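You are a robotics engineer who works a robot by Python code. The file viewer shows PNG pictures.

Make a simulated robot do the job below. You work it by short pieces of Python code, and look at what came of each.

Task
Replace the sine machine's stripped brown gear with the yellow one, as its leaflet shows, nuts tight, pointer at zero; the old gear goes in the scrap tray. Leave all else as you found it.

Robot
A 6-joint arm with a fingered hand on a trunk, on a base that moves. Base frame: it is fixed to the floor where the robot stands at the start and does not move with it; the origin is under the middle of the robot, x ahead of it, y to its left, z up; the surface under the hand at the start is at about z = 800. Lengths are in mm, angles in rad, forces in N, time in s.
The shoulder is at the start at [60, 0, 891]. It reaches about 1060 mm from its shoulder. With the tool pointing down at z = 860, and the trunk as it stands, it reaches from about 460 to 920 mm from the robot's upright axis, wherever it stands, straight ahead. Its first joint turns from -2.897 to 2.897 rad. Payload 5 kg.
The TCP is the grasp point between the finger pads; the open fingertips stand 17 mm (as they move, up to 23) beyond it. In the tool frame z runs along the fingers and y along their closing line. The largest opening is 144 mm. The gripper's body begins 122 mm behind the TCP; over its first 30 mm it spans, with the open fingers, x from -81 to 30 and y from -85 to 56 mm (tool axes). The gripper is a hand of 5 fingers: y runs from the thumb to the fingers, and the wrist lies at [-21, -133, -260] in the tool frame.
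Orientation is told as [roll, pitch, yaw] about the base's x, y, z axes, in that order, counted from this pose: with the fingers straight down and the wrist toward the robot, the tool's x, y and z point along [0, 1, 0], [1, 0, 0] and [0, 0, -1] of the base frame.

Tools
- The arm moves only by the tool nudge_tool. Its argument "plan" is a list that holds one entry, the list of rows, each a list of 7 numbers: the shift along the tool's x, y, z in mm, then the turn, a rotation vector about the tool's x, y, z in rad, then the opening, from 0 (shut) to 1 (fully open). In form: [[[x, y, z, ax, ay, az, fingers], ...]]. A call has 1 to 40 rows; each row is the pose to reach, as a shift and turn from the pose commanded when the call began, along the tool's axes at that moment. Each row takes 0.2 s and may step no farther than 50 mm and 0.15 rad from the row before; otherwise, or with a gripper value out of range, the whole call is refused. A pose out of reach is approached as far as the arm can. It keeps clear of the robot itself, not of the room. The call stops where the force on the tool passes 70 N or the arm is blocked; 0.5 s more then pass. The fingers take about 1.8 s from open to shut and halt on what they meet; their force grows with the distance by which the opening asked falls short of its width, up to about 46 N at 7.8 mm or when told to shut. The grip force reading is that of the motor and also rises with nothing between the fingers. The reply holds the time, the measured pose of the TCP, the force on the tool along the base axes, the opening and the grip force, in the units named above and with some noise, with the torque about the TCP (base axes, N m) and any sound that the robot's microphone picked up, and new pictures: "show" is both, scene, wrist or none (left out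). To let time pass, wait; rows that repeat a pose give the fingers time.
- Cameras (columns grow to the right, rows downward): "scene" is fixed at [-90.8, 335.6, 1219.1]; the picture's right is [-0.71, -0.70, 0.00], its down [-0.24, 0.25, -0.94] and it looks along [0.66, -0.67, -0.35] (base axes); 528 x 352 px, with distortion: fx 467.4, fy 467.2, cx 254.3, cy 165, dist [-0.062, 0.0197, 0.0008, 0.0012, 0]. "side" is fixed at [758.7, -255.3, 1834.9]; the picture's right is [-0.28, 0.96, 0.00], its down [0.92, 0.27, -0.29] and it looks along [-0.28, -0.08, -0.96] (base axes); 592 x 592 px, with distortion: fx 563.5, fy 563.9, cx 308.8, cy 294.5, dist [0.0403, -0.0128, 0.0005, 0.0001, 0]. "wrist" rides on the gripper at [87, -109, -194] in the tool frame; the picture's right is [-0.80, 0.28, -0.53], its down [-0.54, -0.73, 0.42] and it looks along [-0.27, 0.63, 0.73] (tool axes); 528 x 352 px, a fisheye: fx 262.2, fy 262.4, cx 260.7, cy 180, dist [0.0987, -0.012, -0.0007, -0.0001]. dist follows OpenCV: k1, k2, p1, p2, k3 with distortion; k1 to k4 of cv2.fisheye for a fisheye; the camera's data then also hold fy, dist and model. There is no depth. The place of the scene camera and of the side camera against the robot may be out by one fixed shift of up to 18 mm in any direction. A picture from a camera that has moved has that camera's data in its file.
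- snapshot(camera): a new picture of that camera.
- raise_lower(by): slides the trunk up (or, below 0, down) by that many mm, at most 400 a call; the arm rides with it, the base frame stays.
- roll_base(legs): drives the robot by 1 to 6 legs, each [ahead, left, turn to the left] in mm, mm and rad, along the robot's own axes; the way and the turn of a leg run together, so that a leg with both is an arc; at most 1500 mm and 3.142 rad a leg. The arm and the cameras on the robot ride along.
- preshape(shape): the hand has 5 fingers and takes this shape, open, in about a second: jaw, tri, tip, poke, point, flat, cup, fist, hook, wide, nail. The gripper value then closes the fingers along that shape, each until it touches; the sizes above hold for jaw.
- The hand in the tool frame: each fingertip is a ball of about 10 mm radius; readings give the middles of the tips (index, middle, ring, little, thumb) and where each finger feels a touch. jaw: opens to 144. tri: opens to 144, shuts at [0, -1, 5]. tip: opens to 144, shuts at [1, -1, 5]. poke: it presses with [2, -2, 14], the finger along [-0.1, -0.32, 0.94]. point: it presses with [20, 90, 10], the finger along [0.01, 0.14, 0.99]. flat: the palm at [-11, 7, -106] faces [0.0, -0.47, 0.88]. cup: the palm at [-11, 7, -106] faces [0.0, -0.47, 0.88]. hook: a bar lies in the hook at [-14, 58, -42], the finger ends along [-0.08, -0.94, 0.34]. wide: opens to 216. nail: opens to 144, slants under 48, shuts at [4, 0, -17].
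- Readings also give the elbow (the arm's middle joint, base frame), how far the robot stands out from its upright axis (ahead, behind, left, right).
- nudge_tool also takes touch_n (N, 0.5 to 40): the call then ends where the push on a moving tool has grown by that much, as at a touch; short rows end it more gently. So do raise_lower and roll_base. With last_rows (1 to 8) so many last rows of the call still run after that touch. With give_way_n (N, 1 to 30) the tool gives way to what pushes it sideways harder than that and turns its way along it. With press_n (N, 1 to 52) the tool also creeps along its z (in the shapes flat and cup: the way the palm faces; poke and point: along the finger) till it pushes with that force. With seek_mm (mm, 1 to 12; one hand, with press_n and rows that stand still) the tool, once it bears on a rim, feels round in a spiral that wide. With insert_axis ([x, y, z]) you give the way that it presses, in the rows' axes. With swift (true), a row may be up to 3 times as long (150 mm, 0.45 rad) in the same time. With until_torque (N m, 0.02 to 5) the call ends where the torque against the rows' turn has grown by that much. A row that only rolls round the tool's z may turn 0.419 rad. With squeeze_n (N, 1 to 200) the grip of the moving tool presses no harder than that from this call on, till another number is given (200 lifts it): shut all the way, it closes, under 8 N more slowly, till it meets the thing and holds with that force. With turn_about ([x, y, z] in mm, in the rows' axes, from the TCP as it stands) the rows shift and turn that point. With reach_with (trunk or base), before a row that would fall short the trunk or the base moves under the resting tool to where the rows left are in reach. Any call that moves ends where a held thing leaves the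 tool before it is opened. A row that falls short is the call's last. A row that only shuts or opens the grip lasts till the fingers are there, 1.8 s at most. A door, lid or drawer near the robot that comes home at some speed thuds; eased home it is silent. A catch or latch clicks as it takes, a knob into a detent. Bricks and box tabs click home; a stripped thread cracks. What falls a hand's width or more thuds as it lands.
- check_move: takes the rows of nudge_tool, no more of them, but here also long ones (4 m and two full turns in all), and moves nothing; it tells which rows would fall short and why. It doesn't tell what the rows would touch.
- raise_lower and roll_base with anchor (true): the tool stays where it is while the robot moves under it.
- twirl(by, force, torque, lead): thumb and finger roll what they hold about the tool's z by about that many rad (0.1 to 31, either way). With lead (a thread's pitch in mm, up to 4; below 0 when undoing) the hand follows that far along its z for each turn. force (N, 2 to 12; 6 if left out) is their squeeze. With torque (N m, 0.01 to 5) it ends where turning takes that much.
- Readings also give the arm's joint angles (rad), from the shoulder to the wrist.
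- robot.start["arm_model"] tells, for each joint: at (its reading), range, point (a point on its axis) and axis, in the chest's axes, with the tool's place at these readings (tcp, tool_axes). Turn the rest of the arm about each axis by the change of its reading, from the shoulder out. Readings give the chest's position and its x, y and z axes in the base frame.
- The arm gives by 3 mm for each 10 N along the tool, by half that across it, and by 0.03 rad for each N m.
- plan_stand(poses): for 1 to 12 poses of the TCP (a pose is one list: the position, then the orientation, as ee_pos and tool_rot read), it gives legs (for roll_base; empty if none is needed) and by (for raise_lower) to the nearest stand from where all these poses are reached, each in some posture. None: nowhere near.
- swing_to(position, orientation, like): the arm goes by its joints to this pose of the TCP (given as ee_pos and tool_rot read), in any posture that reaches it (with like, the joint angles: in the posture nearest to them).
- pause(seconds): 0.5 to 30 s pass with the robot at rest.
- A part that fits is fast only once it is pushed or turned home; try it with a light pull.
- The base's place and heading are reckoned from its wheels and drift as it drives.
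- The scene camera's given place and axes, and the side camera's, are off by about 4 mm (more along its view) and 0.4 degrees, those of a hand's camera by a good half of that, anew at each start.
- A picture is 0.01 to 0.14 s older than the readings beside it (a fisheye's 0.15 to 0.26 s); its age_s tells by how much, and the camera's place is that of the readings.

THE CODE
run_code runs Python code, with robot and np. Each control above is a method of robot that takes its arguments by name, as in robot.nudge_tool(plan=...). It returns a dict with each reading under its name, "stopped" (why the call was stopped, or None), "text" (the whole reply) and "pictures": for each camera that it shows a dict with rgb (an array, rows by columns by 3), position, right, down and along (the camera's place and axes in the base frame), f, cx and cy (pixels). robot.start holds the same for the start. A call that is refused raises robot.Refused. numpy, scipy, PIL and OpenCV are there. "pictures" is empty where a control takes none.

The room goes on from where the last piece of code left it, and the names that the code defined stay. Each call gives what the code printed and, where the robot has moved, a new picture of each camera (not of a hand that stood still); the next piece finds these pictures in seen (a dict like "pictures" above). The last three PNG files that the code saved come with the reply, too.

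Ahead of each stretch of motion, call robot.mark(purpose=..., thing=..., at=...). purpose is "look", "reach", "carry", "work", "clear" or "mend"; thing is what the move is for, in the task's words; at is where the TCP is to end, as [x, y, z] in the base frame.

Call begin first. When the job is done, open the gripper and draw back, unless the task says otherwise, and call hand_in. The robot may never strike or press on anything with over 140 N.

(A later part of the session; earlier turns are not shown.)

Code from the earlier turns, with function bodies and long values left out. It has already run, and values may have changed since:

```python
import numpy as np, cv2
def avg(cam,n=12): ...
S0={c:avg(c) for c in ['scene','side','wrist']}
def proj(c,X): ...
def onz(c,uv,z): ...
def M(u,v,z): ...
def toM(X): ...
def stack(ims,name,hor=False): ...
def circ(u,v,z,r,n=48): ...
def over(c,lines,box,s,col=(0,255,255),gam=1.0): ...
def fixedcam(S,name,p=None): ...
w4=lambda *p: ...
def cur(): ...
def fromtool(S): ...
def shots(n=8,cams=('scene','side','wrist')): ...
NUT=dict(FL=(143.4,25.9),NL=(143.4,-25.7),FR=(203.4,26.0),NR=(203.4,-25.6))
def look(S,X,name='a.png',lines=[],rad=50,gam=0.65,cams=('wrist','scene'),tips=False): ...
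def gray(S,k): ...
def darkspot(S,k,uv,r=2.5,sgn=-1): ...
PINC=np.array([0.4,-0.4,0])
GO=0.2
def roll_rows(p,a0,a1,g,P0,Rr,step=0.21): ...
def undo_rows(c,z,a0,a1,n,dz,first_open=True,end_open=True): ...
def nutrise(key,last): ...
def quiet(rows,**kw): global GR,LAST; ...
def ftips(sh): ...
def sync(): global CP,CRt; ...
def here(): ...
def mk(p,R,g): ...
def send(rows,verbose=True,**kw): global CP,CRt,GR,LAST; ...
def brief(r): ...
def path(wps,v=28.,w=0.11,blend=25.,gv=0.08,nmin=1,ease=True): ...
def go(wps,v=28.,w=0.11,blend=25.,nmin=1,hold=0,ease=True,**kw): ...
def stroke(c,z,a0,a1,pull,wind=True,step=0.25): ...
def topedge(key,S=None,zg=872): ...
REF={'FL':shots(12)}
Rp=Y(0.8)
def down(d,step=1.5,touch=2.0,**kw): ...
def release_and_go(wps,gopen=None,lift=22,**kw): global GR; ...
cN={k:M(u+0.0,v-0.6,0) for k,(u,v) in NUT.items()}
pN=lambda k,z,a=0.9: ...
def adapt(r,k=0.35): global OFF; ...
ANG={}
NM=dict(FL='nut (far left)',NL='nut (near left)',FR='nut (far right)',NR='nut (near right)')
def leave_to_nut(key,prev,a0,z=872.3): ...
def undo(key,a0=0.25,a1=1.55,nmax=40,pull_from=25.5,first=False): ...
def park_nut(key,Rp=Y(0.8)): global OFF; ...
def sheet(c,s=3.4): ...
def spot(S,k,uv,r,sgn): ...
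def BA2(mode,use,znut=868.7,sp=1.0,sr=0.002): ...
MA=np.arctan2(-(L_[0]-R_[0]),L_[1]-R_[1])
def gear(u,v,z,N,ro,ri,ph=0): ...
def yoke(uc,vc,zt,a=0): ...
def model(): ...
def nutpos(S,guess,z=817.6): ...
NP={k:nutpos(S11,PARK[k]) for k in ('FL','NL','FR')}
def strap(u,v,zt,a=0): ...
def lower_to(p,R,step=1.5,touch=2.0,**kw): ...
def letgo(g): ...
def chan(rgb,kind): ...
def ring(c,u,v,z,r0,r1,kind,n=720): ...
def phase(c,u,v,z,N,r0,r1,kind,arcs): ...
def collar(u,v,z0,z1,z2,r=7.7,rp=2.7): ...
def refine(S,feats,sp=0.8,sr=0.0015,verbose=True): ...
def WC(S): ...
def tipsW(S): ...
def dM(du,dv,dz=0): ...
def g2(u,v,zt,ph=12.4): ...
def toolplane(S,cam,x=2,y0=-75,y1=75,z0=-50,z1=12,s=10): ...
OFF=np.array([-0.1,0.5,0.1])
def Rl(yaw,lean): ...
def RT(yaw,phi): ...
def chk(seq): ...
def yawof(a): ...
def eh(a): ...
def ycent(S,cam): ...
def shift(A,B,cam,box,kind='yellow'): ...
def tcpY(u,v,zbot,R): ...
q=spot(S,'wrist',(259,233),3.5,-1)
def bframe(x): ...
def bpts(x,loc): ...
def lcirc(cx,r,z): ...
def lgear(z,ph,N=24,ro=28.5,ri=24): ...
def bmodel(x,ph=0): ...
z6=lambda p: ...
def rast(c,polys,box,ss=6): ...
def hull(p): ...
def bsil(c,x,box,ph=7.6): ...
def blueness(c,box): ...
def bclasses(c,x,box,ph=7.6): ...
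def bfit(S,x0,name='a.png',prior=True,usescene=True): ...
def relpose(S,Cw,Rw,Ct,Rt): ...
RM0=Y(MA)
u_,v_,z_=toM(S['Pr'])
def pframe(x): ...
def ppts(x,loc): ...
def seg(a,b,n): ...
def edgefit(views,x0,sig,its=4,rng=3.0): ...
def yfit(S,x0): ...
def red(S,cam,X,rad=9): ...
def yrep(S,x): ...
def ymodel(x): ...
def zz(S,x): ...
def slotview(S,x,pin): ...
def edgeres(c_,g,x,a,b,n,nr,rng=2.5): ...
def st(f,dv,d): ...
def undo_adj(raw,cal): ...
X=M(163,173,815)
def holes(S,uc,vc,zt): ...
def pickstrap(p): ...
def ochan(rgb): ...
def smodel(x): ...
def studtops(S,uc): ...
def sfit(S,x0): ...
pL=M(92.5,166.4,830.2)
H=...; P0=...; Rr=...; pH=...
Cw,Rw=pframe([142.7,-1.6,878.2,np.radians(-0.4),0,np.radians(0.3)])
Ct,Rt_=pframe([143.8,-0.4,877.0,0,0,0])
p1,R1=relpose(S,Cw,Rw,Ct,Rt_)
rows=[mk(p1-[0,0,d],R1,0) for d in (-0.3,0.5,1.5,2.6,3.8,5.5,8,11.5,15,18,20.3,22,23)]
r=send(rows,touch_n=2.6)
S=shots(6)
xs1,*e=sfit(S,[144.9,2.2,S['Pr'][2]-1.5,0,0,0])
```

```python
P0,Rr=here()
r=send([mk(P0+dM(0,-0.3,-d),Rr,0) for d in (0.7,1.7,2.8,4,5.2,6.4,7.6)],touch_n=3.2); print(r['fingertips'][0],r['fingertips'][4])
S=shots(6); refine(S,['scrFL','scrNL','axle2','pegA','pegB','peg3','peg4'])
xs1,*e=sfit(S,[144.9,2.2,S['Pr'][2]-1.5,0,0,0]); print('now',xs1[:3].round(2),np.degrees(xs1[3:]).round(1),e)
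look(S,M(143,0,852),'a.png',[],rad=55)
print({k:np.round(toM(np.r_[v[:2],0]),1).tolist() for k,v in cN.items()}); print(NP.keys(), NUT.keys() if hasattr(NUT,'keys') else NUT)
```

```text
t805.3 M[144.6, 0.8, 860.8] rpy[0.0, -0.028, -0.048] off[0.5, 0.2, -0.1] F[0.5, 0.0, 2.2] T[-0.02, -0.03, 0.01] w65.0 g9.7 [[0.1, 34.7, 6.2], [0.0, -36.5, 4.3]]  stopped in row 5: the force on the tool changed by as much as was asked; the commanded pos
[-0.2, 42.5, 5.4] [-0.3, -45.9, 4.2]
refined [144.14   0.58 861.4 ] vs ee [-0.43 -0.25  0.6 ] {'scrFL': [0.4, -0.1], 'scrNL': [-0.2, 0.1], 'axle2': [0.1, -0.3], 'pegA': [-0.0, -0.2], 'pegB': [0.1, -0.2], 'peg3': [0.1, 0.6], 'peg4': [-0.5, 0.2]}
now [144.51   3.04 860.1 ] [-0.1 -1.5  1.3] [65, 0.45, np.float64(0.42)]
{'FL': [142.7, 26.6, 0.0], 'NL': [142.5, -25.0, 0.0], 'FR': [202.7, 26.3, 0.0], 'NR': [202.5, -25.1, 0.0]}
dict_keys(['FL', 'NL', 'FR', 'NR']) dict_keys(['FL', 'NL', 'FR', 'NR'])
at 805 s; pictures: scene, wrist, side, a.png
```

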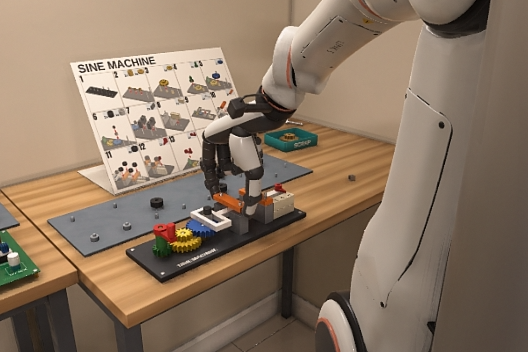

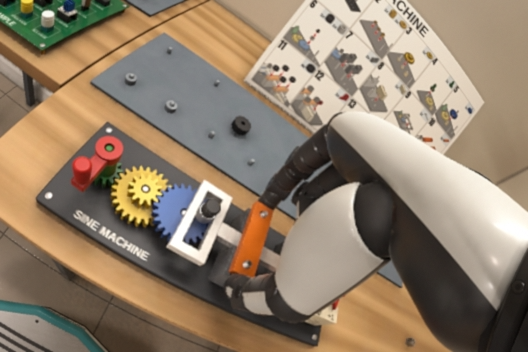

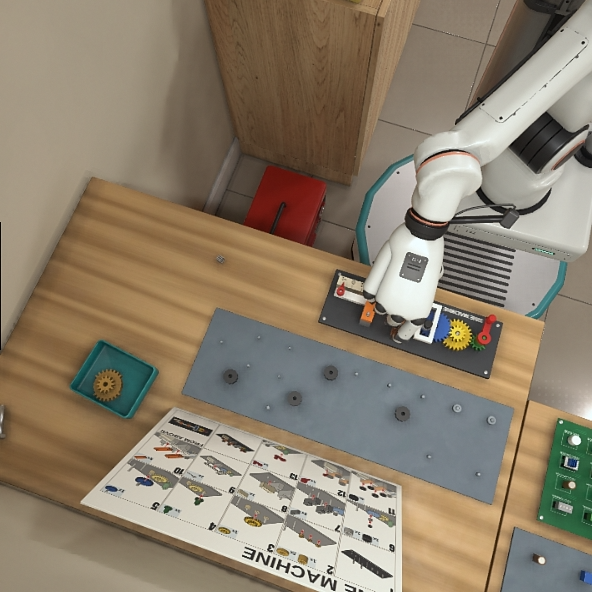

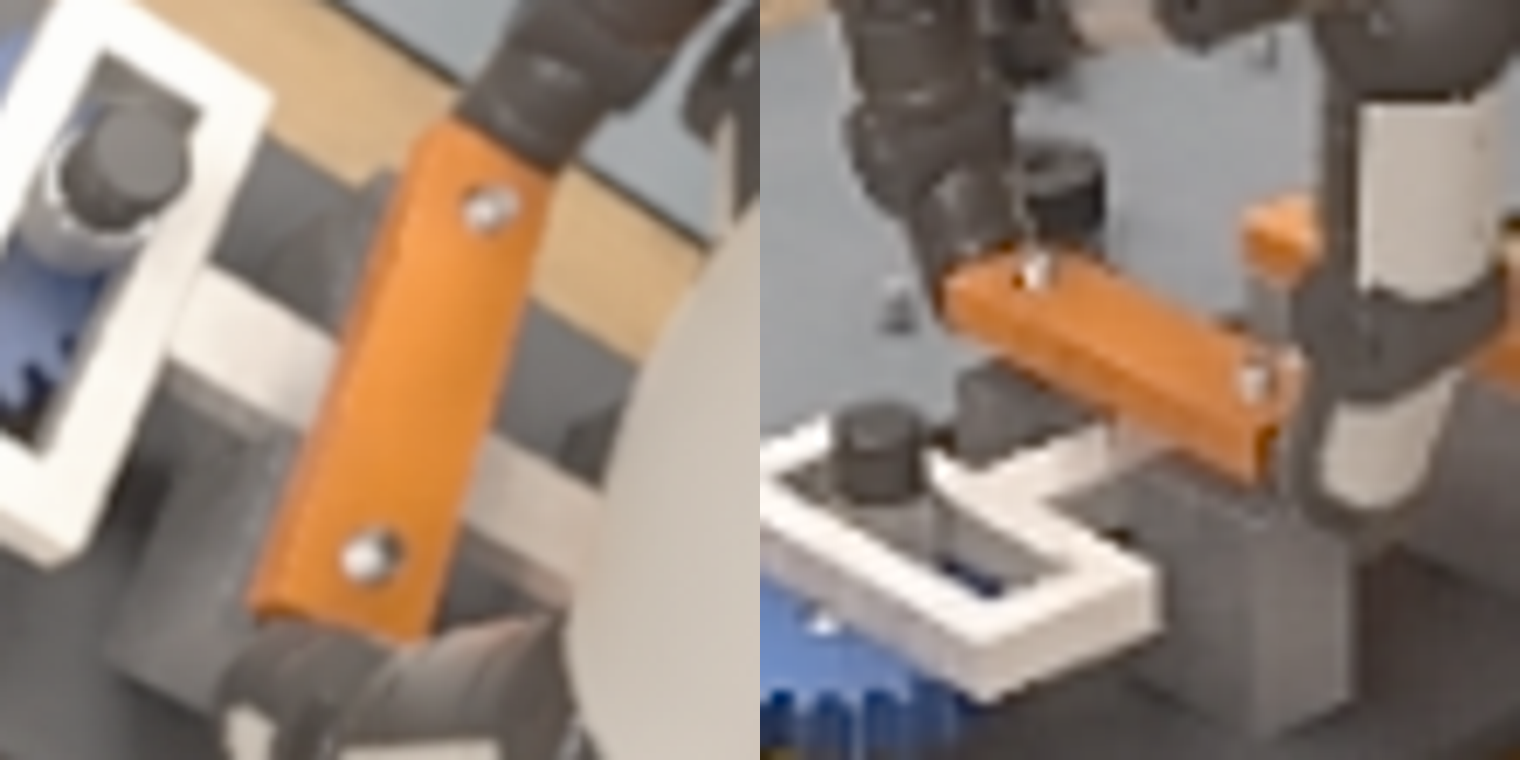

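```python
P0,Rr=here()
r=send([mk(P0+dM(du,dv,-d),Rr,0) for du,dv,d in ((0.1,-0.5,-0.2),(0.2,-0.9,0.2),(0.2,-1.2,0.7),(0.2,-1.0,1.6),(0.2,-0.9,2.8),(0.2,-0.9,4.2),(0.2,-0.9,5.4),(0.2,-0.9,6.4))],touch_n=2.5); print(r['fingertips'][0],r['fingertips'][4])
S=shots(6); refine(S,['scrFL','scrNL','axle2','pegA','pegB','peg3','peg4'])
xs1,*e=sfit(S,[144.9,2.2,S['Pr'][2]-1.5,0,0,0]); print('now',xs1[:3].round(2),np.degrees(xs1[3:]).round(1),e)
look(S,M(143,0,852),'a.png',[],rad=55)
```

```text
t806.5 M[144.5, -2.5, 861.5] rpy[0.0, -0.028, -0.048] off[-1.3, 0.4, 0.2] F[1.8, 0.3, 0.8] T[0.0, -0.04, -0.03] w65.0 g10.2 [[0.3, 34.9, 4.3], [-0.2, -37.0, 4.3]]  stopped in row 4: the force on the tool changed by as much as was asked; the commanded pos
[-0.2, 42.5, 5.4] [-0.3, -45.9, 4.2]
refined [144.44  -0.7  861.38] vs ee [-0.08  1.78 -0.12] {'scrFL': [0.4, 0.0], 'scrNL': [-0.1, 0.1], 'axle2': [0.0, -0.4], 'pegA': [0.0, -0.2], 'pegB': [0.0, -0.2], 'peg3': [0.1, 0.5], 'peg4': [-0.4, 0.1]}
now [144.93   2.23 859.86] [ 0.1 -1.   0.7] [65, 0.45, np.float64(0.42)]
at 807 s; pictures: scene, wrist, side, a.png
```

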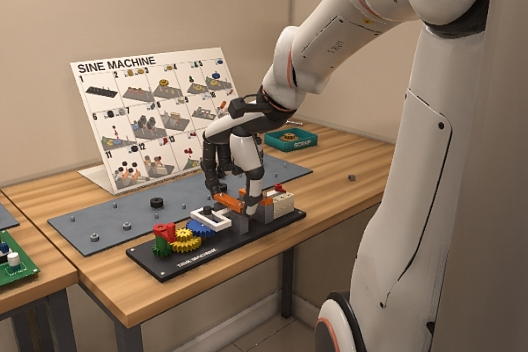

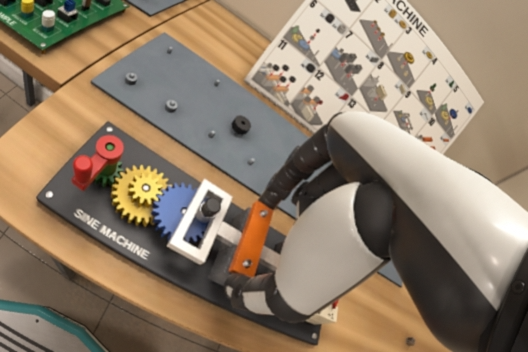

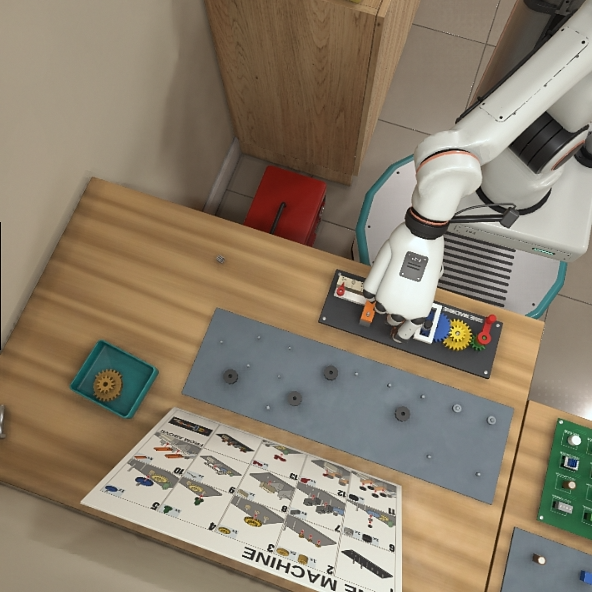

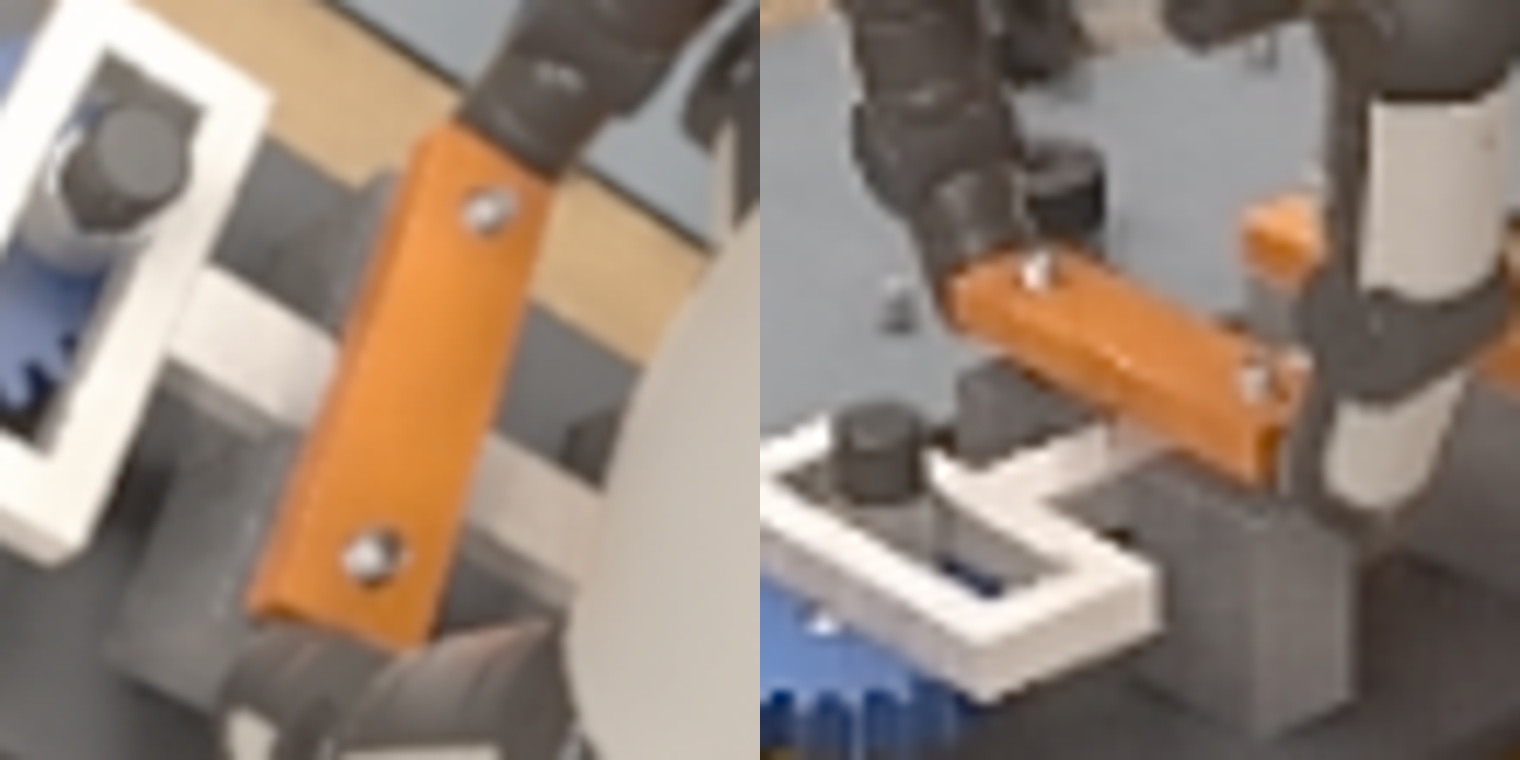

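```python
P0,Rr=here()
r=send([mk(P0+dM(du,dv,-d),Rr,0) for du,dv,d in ((-0.1,0.3,0.2),(-0.2,0.5,0.9),(-0.2,0.6,1.8),(-0.2,0.5,3.0),(-0.2,0.5,4.3),(-0.2,0.5,5.4),(-0.2,0.5,6.2))],touch_n=3.2); print(r['fingertips'][0],r['fingertips'][4])
S=shots(6); refine(S,['scrFL','scrNL','axle2','pegA','pegB','peg3','peg4'])
xs1,*e=sfit(S,[144.9,2.2,S['Pr'][2]-1.5,0,0,0]); print('now',xs1[:3].round(2),np.degrees(xs1[3:]).round(1),e)
look(S,M(143,0,852),'a.png',[],rad=55)
```

```text
t808.1 M[144.5, -0.6, 859.4] rpy[0.0, -0.025, -0.047] off[0.1, 0.1, -1.2] F[0.4, 0.6, -0.7] T[0.01, -0.01, -0.03] w65.0 g9.8 [[-0.7, 34.4, 5.7], [-0.2, -37.3, 4.3]]  stopped in row 5: the force on the tool changed by as much as was asked; the commanded pos
[-0.2, 42.5, 5.4] [-0.3, -45.9, 4.2]
refined [144.26  -0.23 859.9 ] vs ee [-0.27  0.34  0.5 ] {'scrFL': [0.3, -0.1], 'scrNL': [-0.2, 0.0], 'axle2': [-0.0, -0.2], 'pegA': [0.1, -0.3], 'pegB': [0.2, -0.2], 'peg3': [0.1, 0.6], 'peg4': [-0.8, 0.2]}
now [144.99   2.47 857.92] [-0.  -1.9  0.9] [65, 0.46, np.float64(0.39)]
at 808 s; pictures: scene, wrist, side, a.png
```

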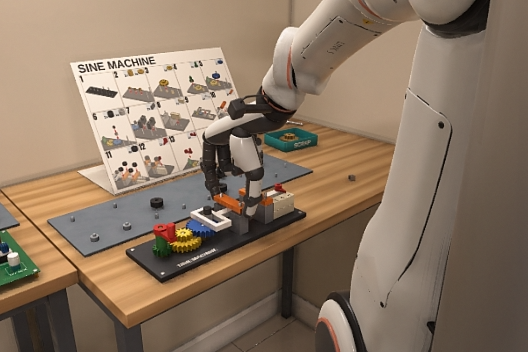

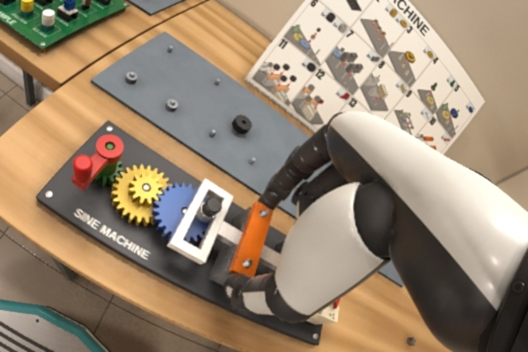

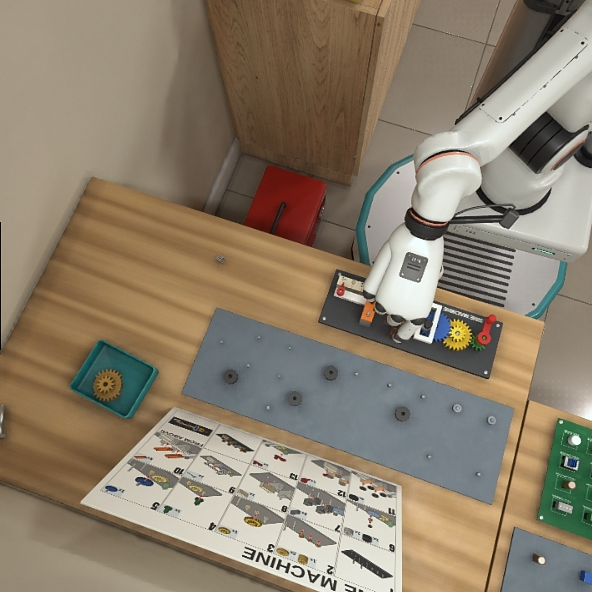

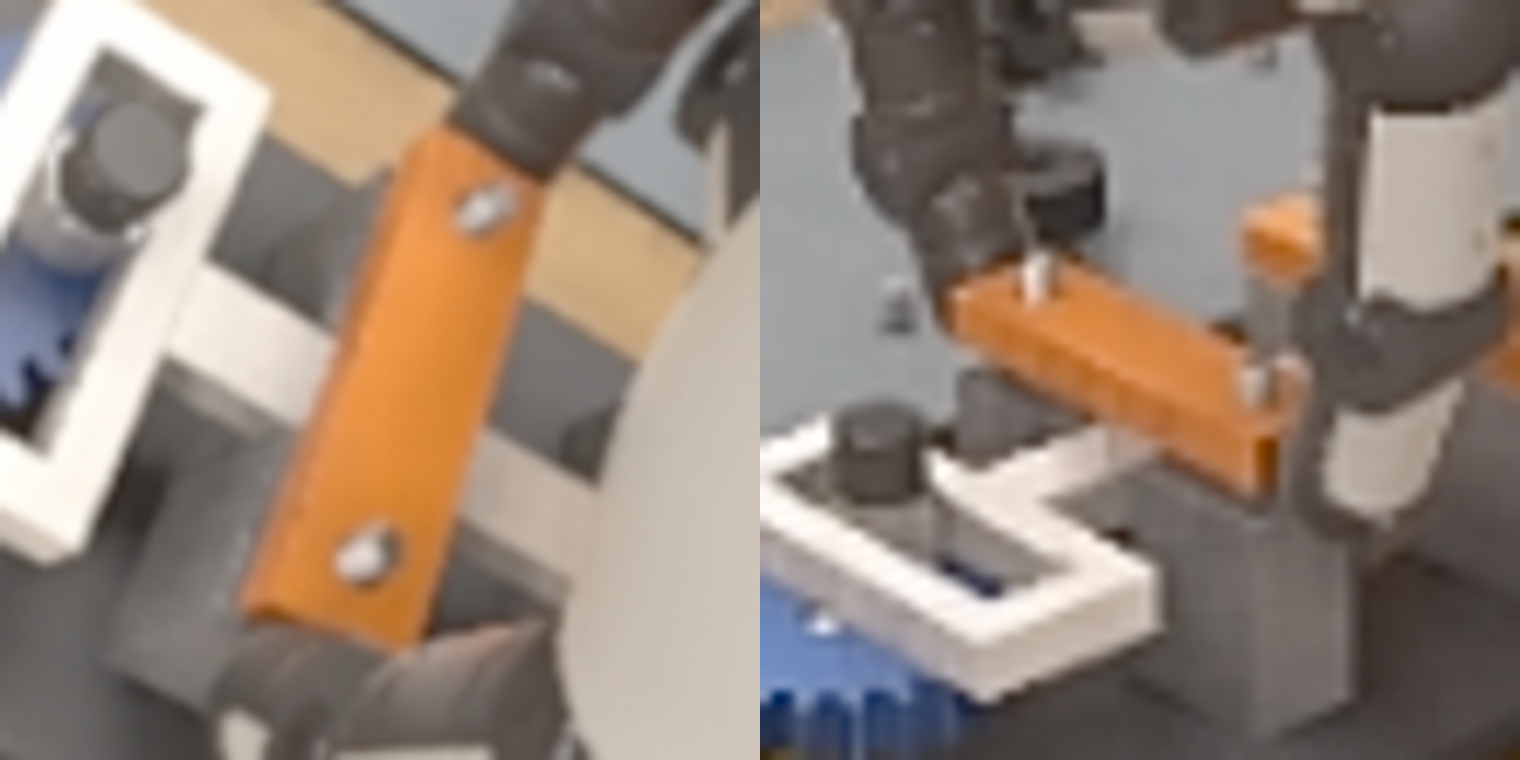

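```python
P0,Rr=here()
r=send([mk(P0+dM(0,0,-d),Rr,0) for d in (1,2.3,3.5,4.4,4.4)]); print(r['fingertips'][0],r['fingertips'][4])
S=shots(6); refine(S,['scrFL','scrNL','axle2','pegA','pegB','peg3','peg4'])
xs1,*e=sfit(S,[144.9,2.2,854.2,0,0,0]); print('now',xs1[:3].round(2),np.degrees(xs1[3:]).round(1),e)
look(S,M(143,0,852),'a.png',[],rad=55)
print(PINC,GO,OFF,ANG)
for k in NP: print(k,NP[k] if not isinstance(NP[k],dict) else NP[k].keys(), NUT[k], NM.get(k) if hasattr(NM,'get') else '')
Sd=dict(S); Sd['side']=avg('side',10)
for g_ in ((92,166),(234,139),(281,203),(402,203)): print(nutpos(Sd,g_).round(1))
```

```text
t809.1 M[145.1, 0.2, 856.6] rpy[0.0, -0.025, -0.047] off[0.8, -0.5, 0.4] F[1.2, 0.6, 0.4] T[0.0, 0.02, -0.03] w65.0 g9.9 [[0.0, 34.3, 4.7], [-0.6, -37.2, 4.7]]  
[-0.2, 42.5, 5.4] [-0.1, -44.9, 3.9]
refined [144.54  -0.32 856.84] vs ee [-0.56 -0.47  0.24] {'scrFL': [0.3, -0.0], 'scrNL': [-0.4, 0.2], 'axle2': [0.0, -0.3], 'pegA': [0.1, -0.2], 'pegB': [0.4, -0.1], 'peg3': [-0.0, 0.5], 'peg4': [-0.5, 0.1]}
now [145.29   2.99 854.94] [ 0.2 -1.1  1. ] [64, 0.44, np.float64(0.27)]
[ 0.4 -0.4  0. ] 0.2 [-0.1  0.5  0.1] {'NL': 28.250000000000004, 'FR': 27.300000000000008, 'NR': 28.60000000000001}
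FL [ 93.05 166.07] (143.4, 25.9) nut (far left)
NL [235.42 138.67] (143.4, -25.7) nut (near left)
FR [282.05 202.46] (203.4, 26.0) nut (far right)
NR [402.41 203.27] (203.4, -25.6) nut (near right)
[ 93.1 165.7]
[235.1 139. ]
[281.6 202.7]
[402.6 203.3]
at 809 s; pictures: scene, wrist, side, a.png
```

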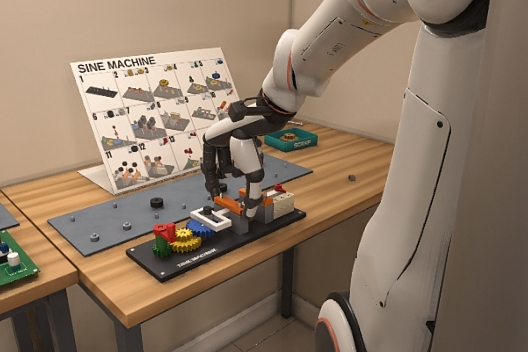

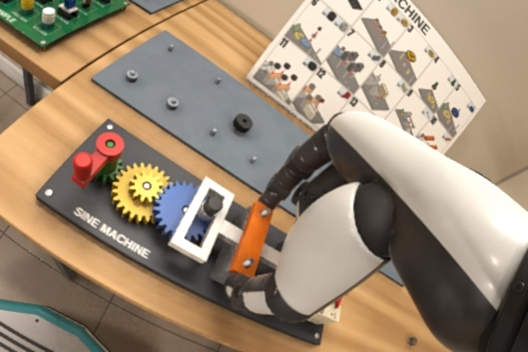

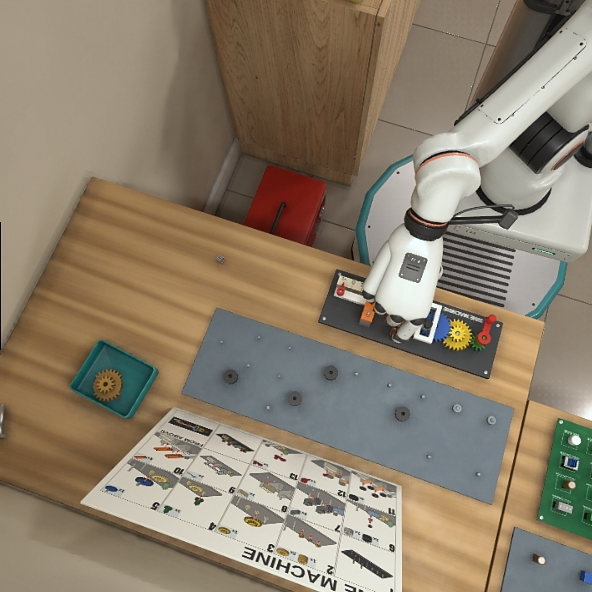

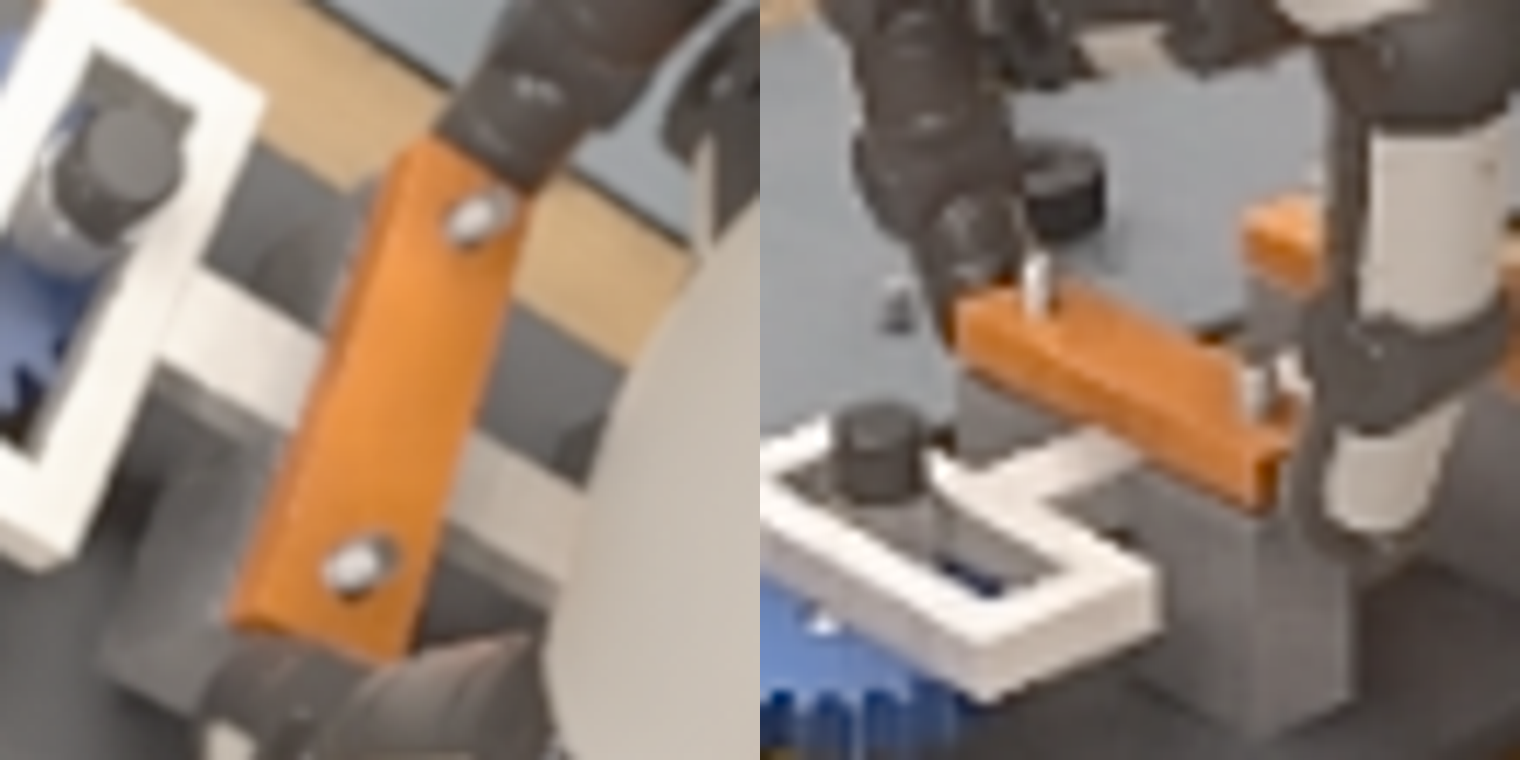

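```python
P0,Rr=here()
r=send([mk(P0+dM(0,0.2,-1.0),Rr,0)],verbose=False)
robot.mark(purpose='clear',thing='left strap',at=M(143,0,888).round(1).tolist())
r=letgo(0.58)
PH=np.radians(2.6)
NC=np.array([2.7,-1.0,-17.0])   # middle between the pads in the nail shape, tool frame
def tcpN(u,v,zb,R): return M(u,v,zb+11.9)-R@NC
Rn=RT(yawof(96),PH); pn=tcpN(93.0,165.8,805,Rn); print(toM(pn))
robot.mark(purpose='reach',thing='nut (far left)',at=pn.round(1).tolist())
P0,Rr=here()
r=go([(P0+[0,0,20],Rr,0.58,13),(M(141,6,890),RM0,0.58,18),(M(102,135,880),Rn,0.7),(pn+[0,0,50],Rn,0.8,18)],v=30,blend=18)
r=robot.preshape(shape='nail'); LAST=r; GR=1.0
r=go([(pn+[0,0,50],Rn,0.6),(pn+[0,0,36],Rn,0.235),(pn+[0,0,18],Rn,0.235)],v=12,hold=2) if False else send([mk(pn+[0,0,d],Rn,g) for d,g in ((47,0.8),(42,0.62),(37,0.48),(31,0.36),(25,0.27),(20,0.235),(18,0.235),(18,0.235),(18,0.235))])
print(r['fingertips'][0],r['fingertips'][4])
S=shots(6); refine(S,['scrFL','peg3','pegA','pegB','col1'])
look(S,M(93,166,815),'a.png',[circ(93,165.8,818.4,13),circ(93,165.8,805,13),circ(93,165.8,818.4,3)],rad=50,tips=True)
cc=fixedcam(S,'scene'); c00=fixedcam(REF['sR'],'scene'); uv=proj(cc,M(175,0,850))[0]; bx=(int(uv[0])-36,int(uv[1])-30,int(uv[0])+36,int(uv[1])+30)
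stack([over(cc,strap(143.6,-0.4,855.2)+strap(203.7,-0.4,855.2),bx,10.5,gam=0.7),over(fixedcam(S0,'scene'),strap(143.6,-0.4,855.2)+strap(203.7,-0.4,855.2),bx,10.5,gam=0.7)],'b.png',True)
```

```text
t811.7 M[145.2, 0.3, 855.6] rpy[0.0, -0.025, -0.047] off[0.7, -0.6, 0.4] F[0.8, 0.3, -0.2] T[-0.02, -0.01, 0.0] w85.8 g0.2  {'mean force': [0.13, 0.26, 0.08]} 
[ 95.5  167.84 799.96]
t814.7 M[95.8, 169.1, 849.8] rpy[-0.002, -0.044, 0.06] off[1.2, 0.1, -0.1] F[0.1, -0.3, -0.9] T[0.0, -0.04, 0.01] w117.7 g0.0   
t818.2 M[96.0, 169.1, 816.2] rpy[-0.002, -0.042, 0.057] off[1.2, -0.1, -1.7] F[0.3, 0.1, 0.3] T[-0.01, 0.02, -0.01] w36.1 g2.0  {'mean force': [0.08, 0.09, -0.12]} 
[2.9, 26.8, -16.7] [2.6, -30.7, -17.9]
refined [ 96.16 168.74 816.85] vs ee [ 0.17 -0.38  0.65] {'scrFL': [-0.5, 0.3], 'peg3': [-0.2, -0.4], 'pegA': [0.1, -0.3], 'pegB': [0.0, -0.1], 'col1': [1.9, 0.5]}
at 818 s; pictures: scene, wrist, side, a.png, b.png
```

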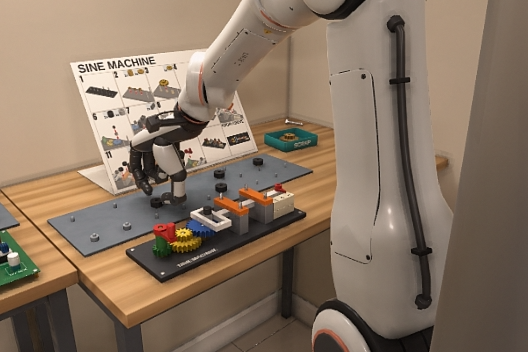

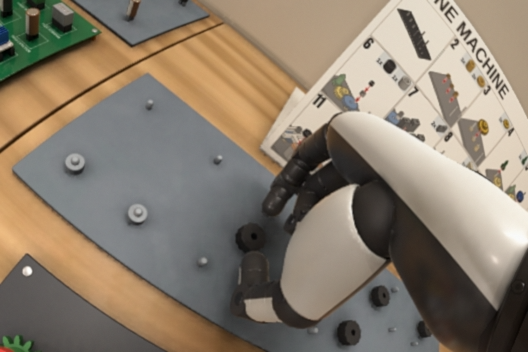

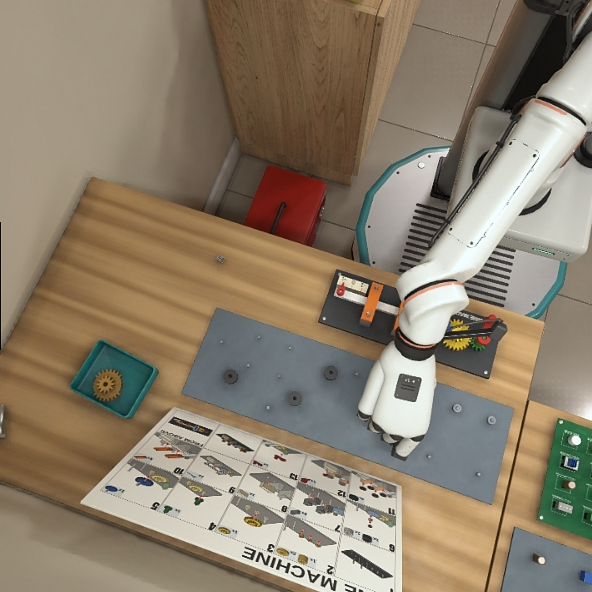

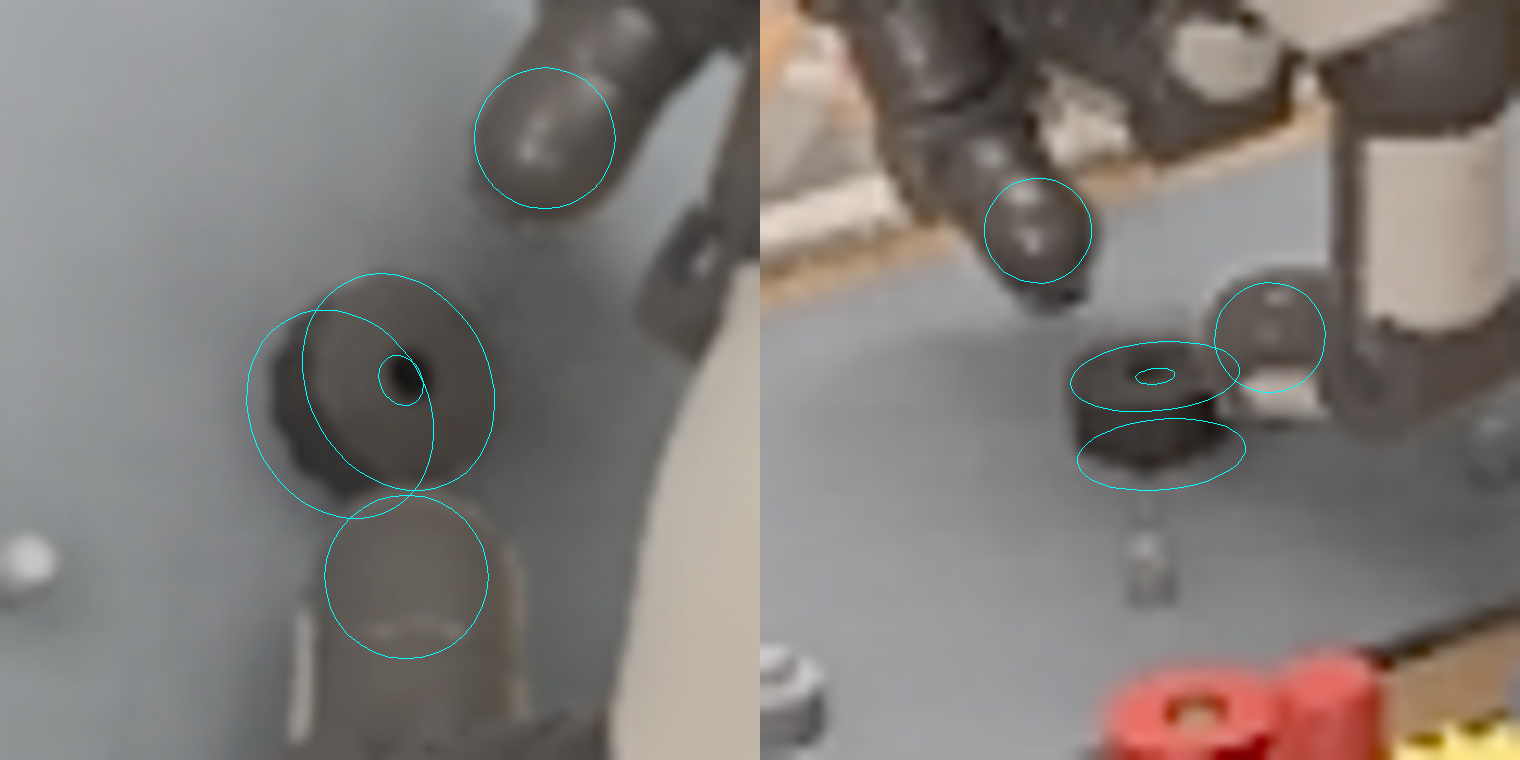

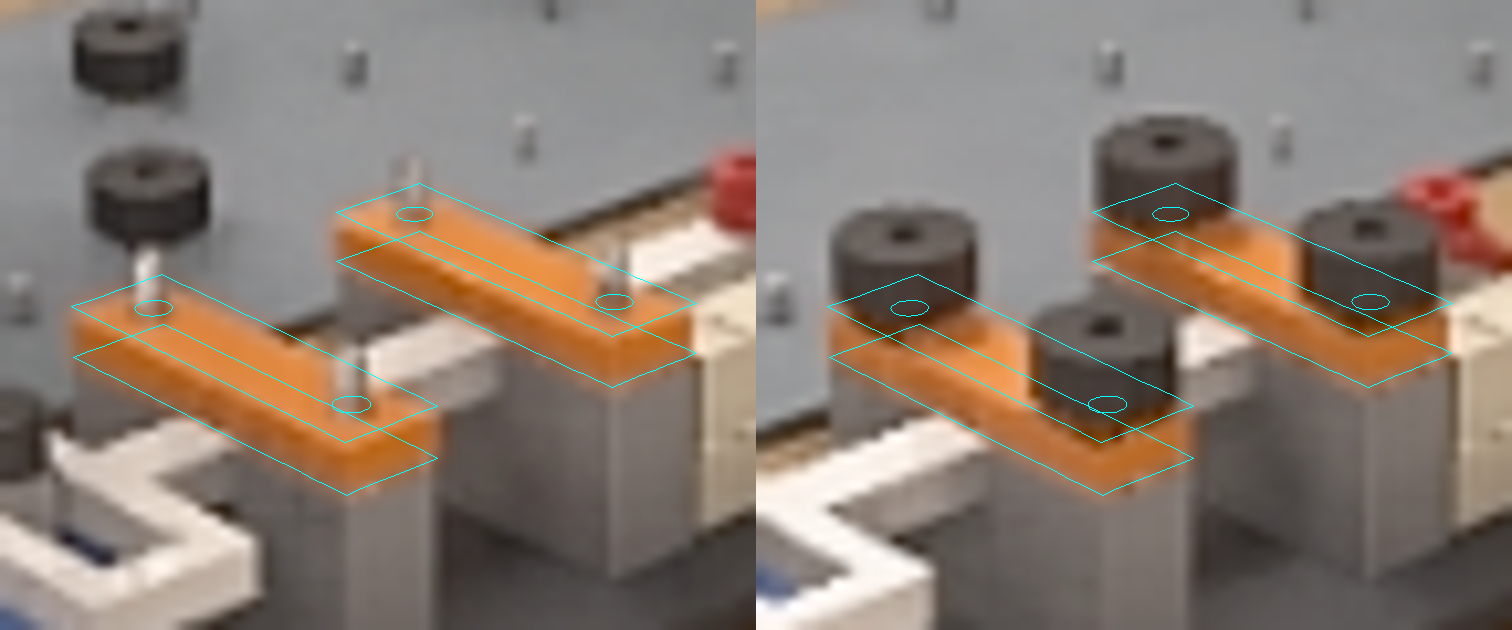

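```python
def picknut(u,v,R,sq=6):
    p=tcpN(u,v,805,R)
    P0,Rr=here(); n=max(1,int((P0[2]-p[2]-4)/5))
    rows=[mk(np.r_[p[:2],z],R,0.235) for z in list(np.linspace(P0[2],p[2]+4,n+1)[1:])+[p[2]+2.5,p[2]+1.2,p[2],p[2]-1.0]]
    r=send(rows,touch_n=2.0)
    P0,Rr=here(); r=send([mk(P0,Rr,0),mk(P0,Rr,0)],squeeze_n=sq); print(r['fingertips'][0],r['fingertips'][4]); return r
r=picknut(92.8,165.7,Rn)
SN1=shots(5); refine(SN1,['scrFL','peg3','pegA','pegB'])
look(SN1,M(93,166,815),'a.png',[],rad=45,tips=True)
robot.mark(purpose='carry',thing='nut (far left)',at=M(145.5,27,855).round(1).tolist())
P0,Rr=here(); r=send([mk(P0+[0,0,d],Rr,0) for d in (2,5,9,12,12,12)]); print(r['fingertips'][0],r['fingertips'][4])
S=shots(5); refine(S,['scrFL','peg3','pegA','pegB'])
look(S,M(93,166,827),'b.png',[],rad=45,tips=True)
```

```text
t820.2 M[95.7, 168.3, 801.4] rpy[-0.002, -0.042, 0.057] off[0.4, 0.1, 1.2] F[-0.8, -0.2, 0.9] T[0.01, 0.06, 0.02] w34.3 g0.1 [[2.7, -28.6, -6.7]]  stopped in row 6: the force on the tool changed by as much as was asked; the commanded pos
t821.9 M[96.2, 167.2, 801.0] rpy[-0.002, -0.042, 0.057] off[-0.7, -0.3, 0.8] F[-0.9, 0.7, 0.6] T[0.02, 0.04, 0.04] w20.6 g3.1 [[4.6, 10.9, -16.2], [5.1, -15.1, -17.5]] {'mean force': [-0.24, 0.05, 1.04]} 
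[4.1, 19.8, -15.4] [3.5, -22.8, -17.8]
refined [ 96.26 167.88 800.66] vs ee [ 0.08  0.64 -0.34] {'scrFL': [0.0, 0.2], 'peg3': [-0.2, -0.4], 'pegA': [0.1, -0.0], 'pegB': [0.2, 0.1]}
t823.3 M[96.5, 169.2, 812.3] rpy[-0.002, -0.042, 0.057] off[1.3, -0.7, 0.1] F[-0.3, 0.6, -0.5] T[0.02, -0.03, 0.01] w20.7 g3.5 [[5.1, 11.4, -15.9], [5.2, -13.3, -16.7]] {'mean force': [0.09, 0.16, -0.01]} 
[4.0, 19.5, -16.3] [2.7, -24.1, -17.8]
refined [ 96.39 168.43 812.9 ] vs ee [-0.1  -0.82  0.6 ] {'scrFL': [-0.1, 0.1], 'peg3': [-0.0, -0.1], 'pegA': [0.1, -0.1], 'pegB': [0.0, 0.1]}
at 823 s; pictures: scene, wrist, side, a.png, b.png
```

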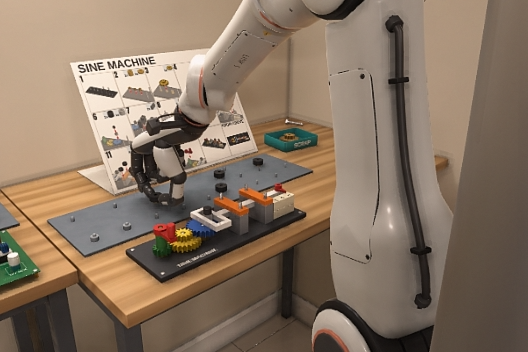

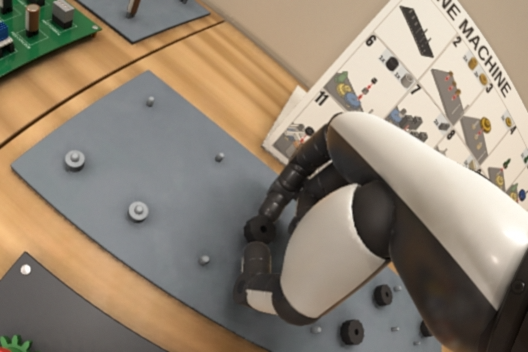

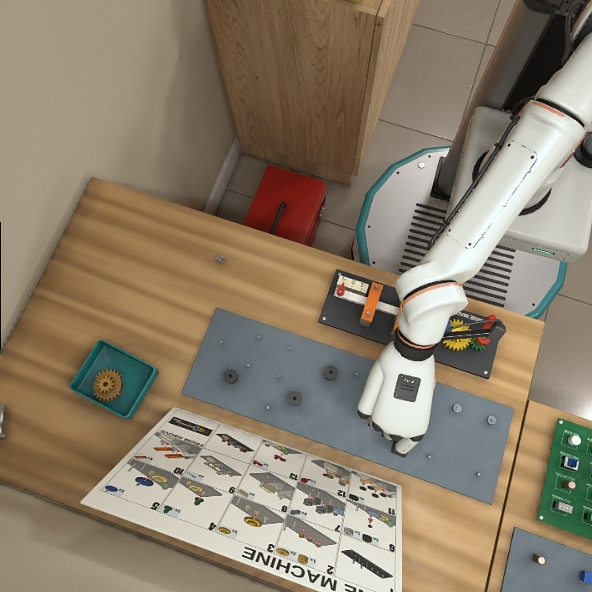

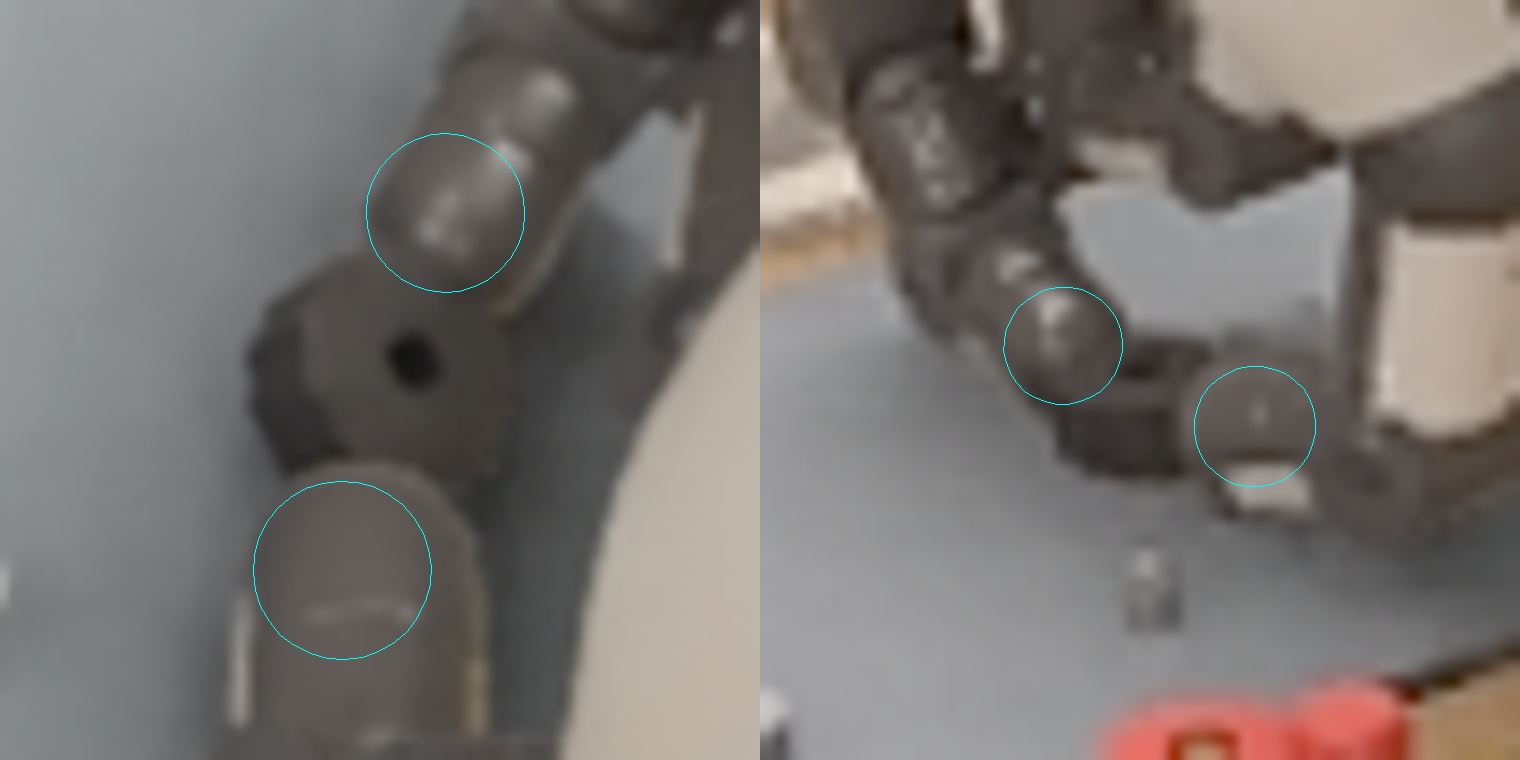

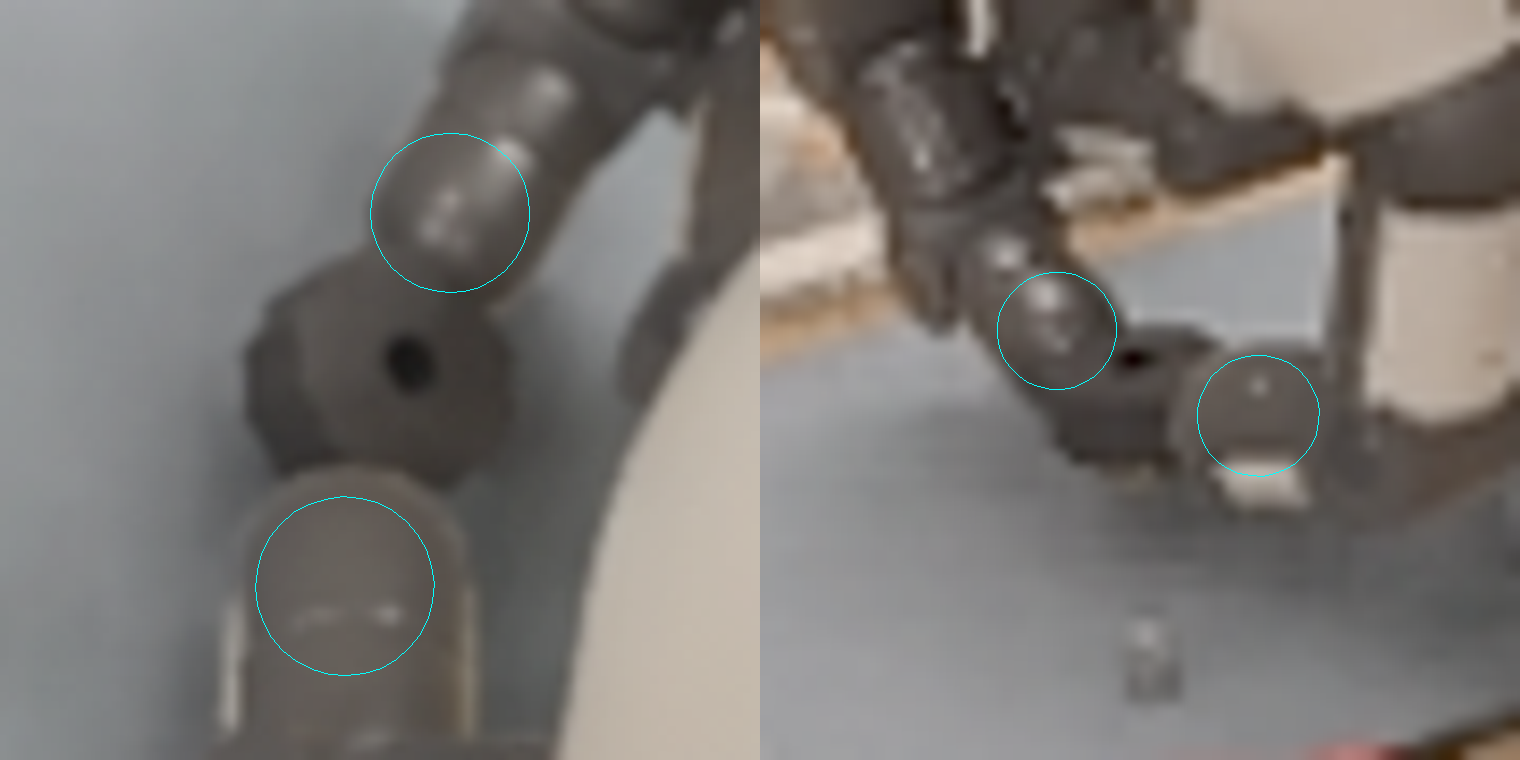

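```python
def nuthole(S,zt_tool=-17.7,guess=(3.5,-2)):
    c_=WC(S); X=S['Pr']+S['Rr']@np.array([guess[0],guess[1],zt_tool]); uv=proj(c_,X)[0]; q=spot(S,'wrist',uv,3.0,-1)
    X=np.ravel(onz(c_,q[0],X[2])); return X,(X-S['Pr'])@S['Rr'],q
X,HN,q=nuthole(S); print(toM(X),HN,q); print(nuthole(SN1))
ST={'FL':(143.8,25.7),'NL':(143.8,-26.5),'FR':(203.9,25.75),'NR':(203.9,-26.45)}
def tcpTop(u,v,ztop,R,H): return M(u,v,ztop)-R@H
Rp=RT(yawof(125),PH); pH=tcpTop(*ST['FL'],881.9,Rp,HN); print(toM(pH))
P0,Rr=here()
r=go([(P0+[0,0,25],Rr,0,14),(M(112,120,874),RT(yawof(105),PH),0,22),(pH+dM(-3,10,12),Rp,0,22),(pH+[0,0,4],Rp,0,9),(pH,Rp,0,4)],v=24,hold=2,blend=14)
print(r['fingertips'][0],r['fingertips'][4])
S=shots(8); refine(S,['scrFL','scrNL','axle2','pegA','pegB','peg3','peg4'])
X,H2,q=nuthole(S); print(toM(X),H2,q)
u_,v_,z_=toM(X)
look(S,X-[0,0,8],'a.png',[circ(u_,v_,z_,13),circ(u_,v_,z_-10.5,13),circ(u_,v_,z_,2.5),circ(*ST['FL'],865.5,2.5),circ(*ST['FL'],855.3,3),circ(*ST['NL'],865.5,2.5),circ(*ST['NL'],855.3,3)],rad=45)
```

```text
Traceback (most recent call last):
  File "code129", line 4, in <module>
    X,HN,q=nuthole(S); print(toM(X),HN,q); print(nuthole(SN1))
           ~~~~~~~^^^
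  File "code129", line 3, in nuthole
    X=np.ravel(onz(c_,q[0],X[2])); return X,(X-S['Pr'])@S['Rr'],q
                      ~^^^
TypeError: 'NoneType' object is not subscriptable
at 823 s; pictures: none, as the robot has not moved
```

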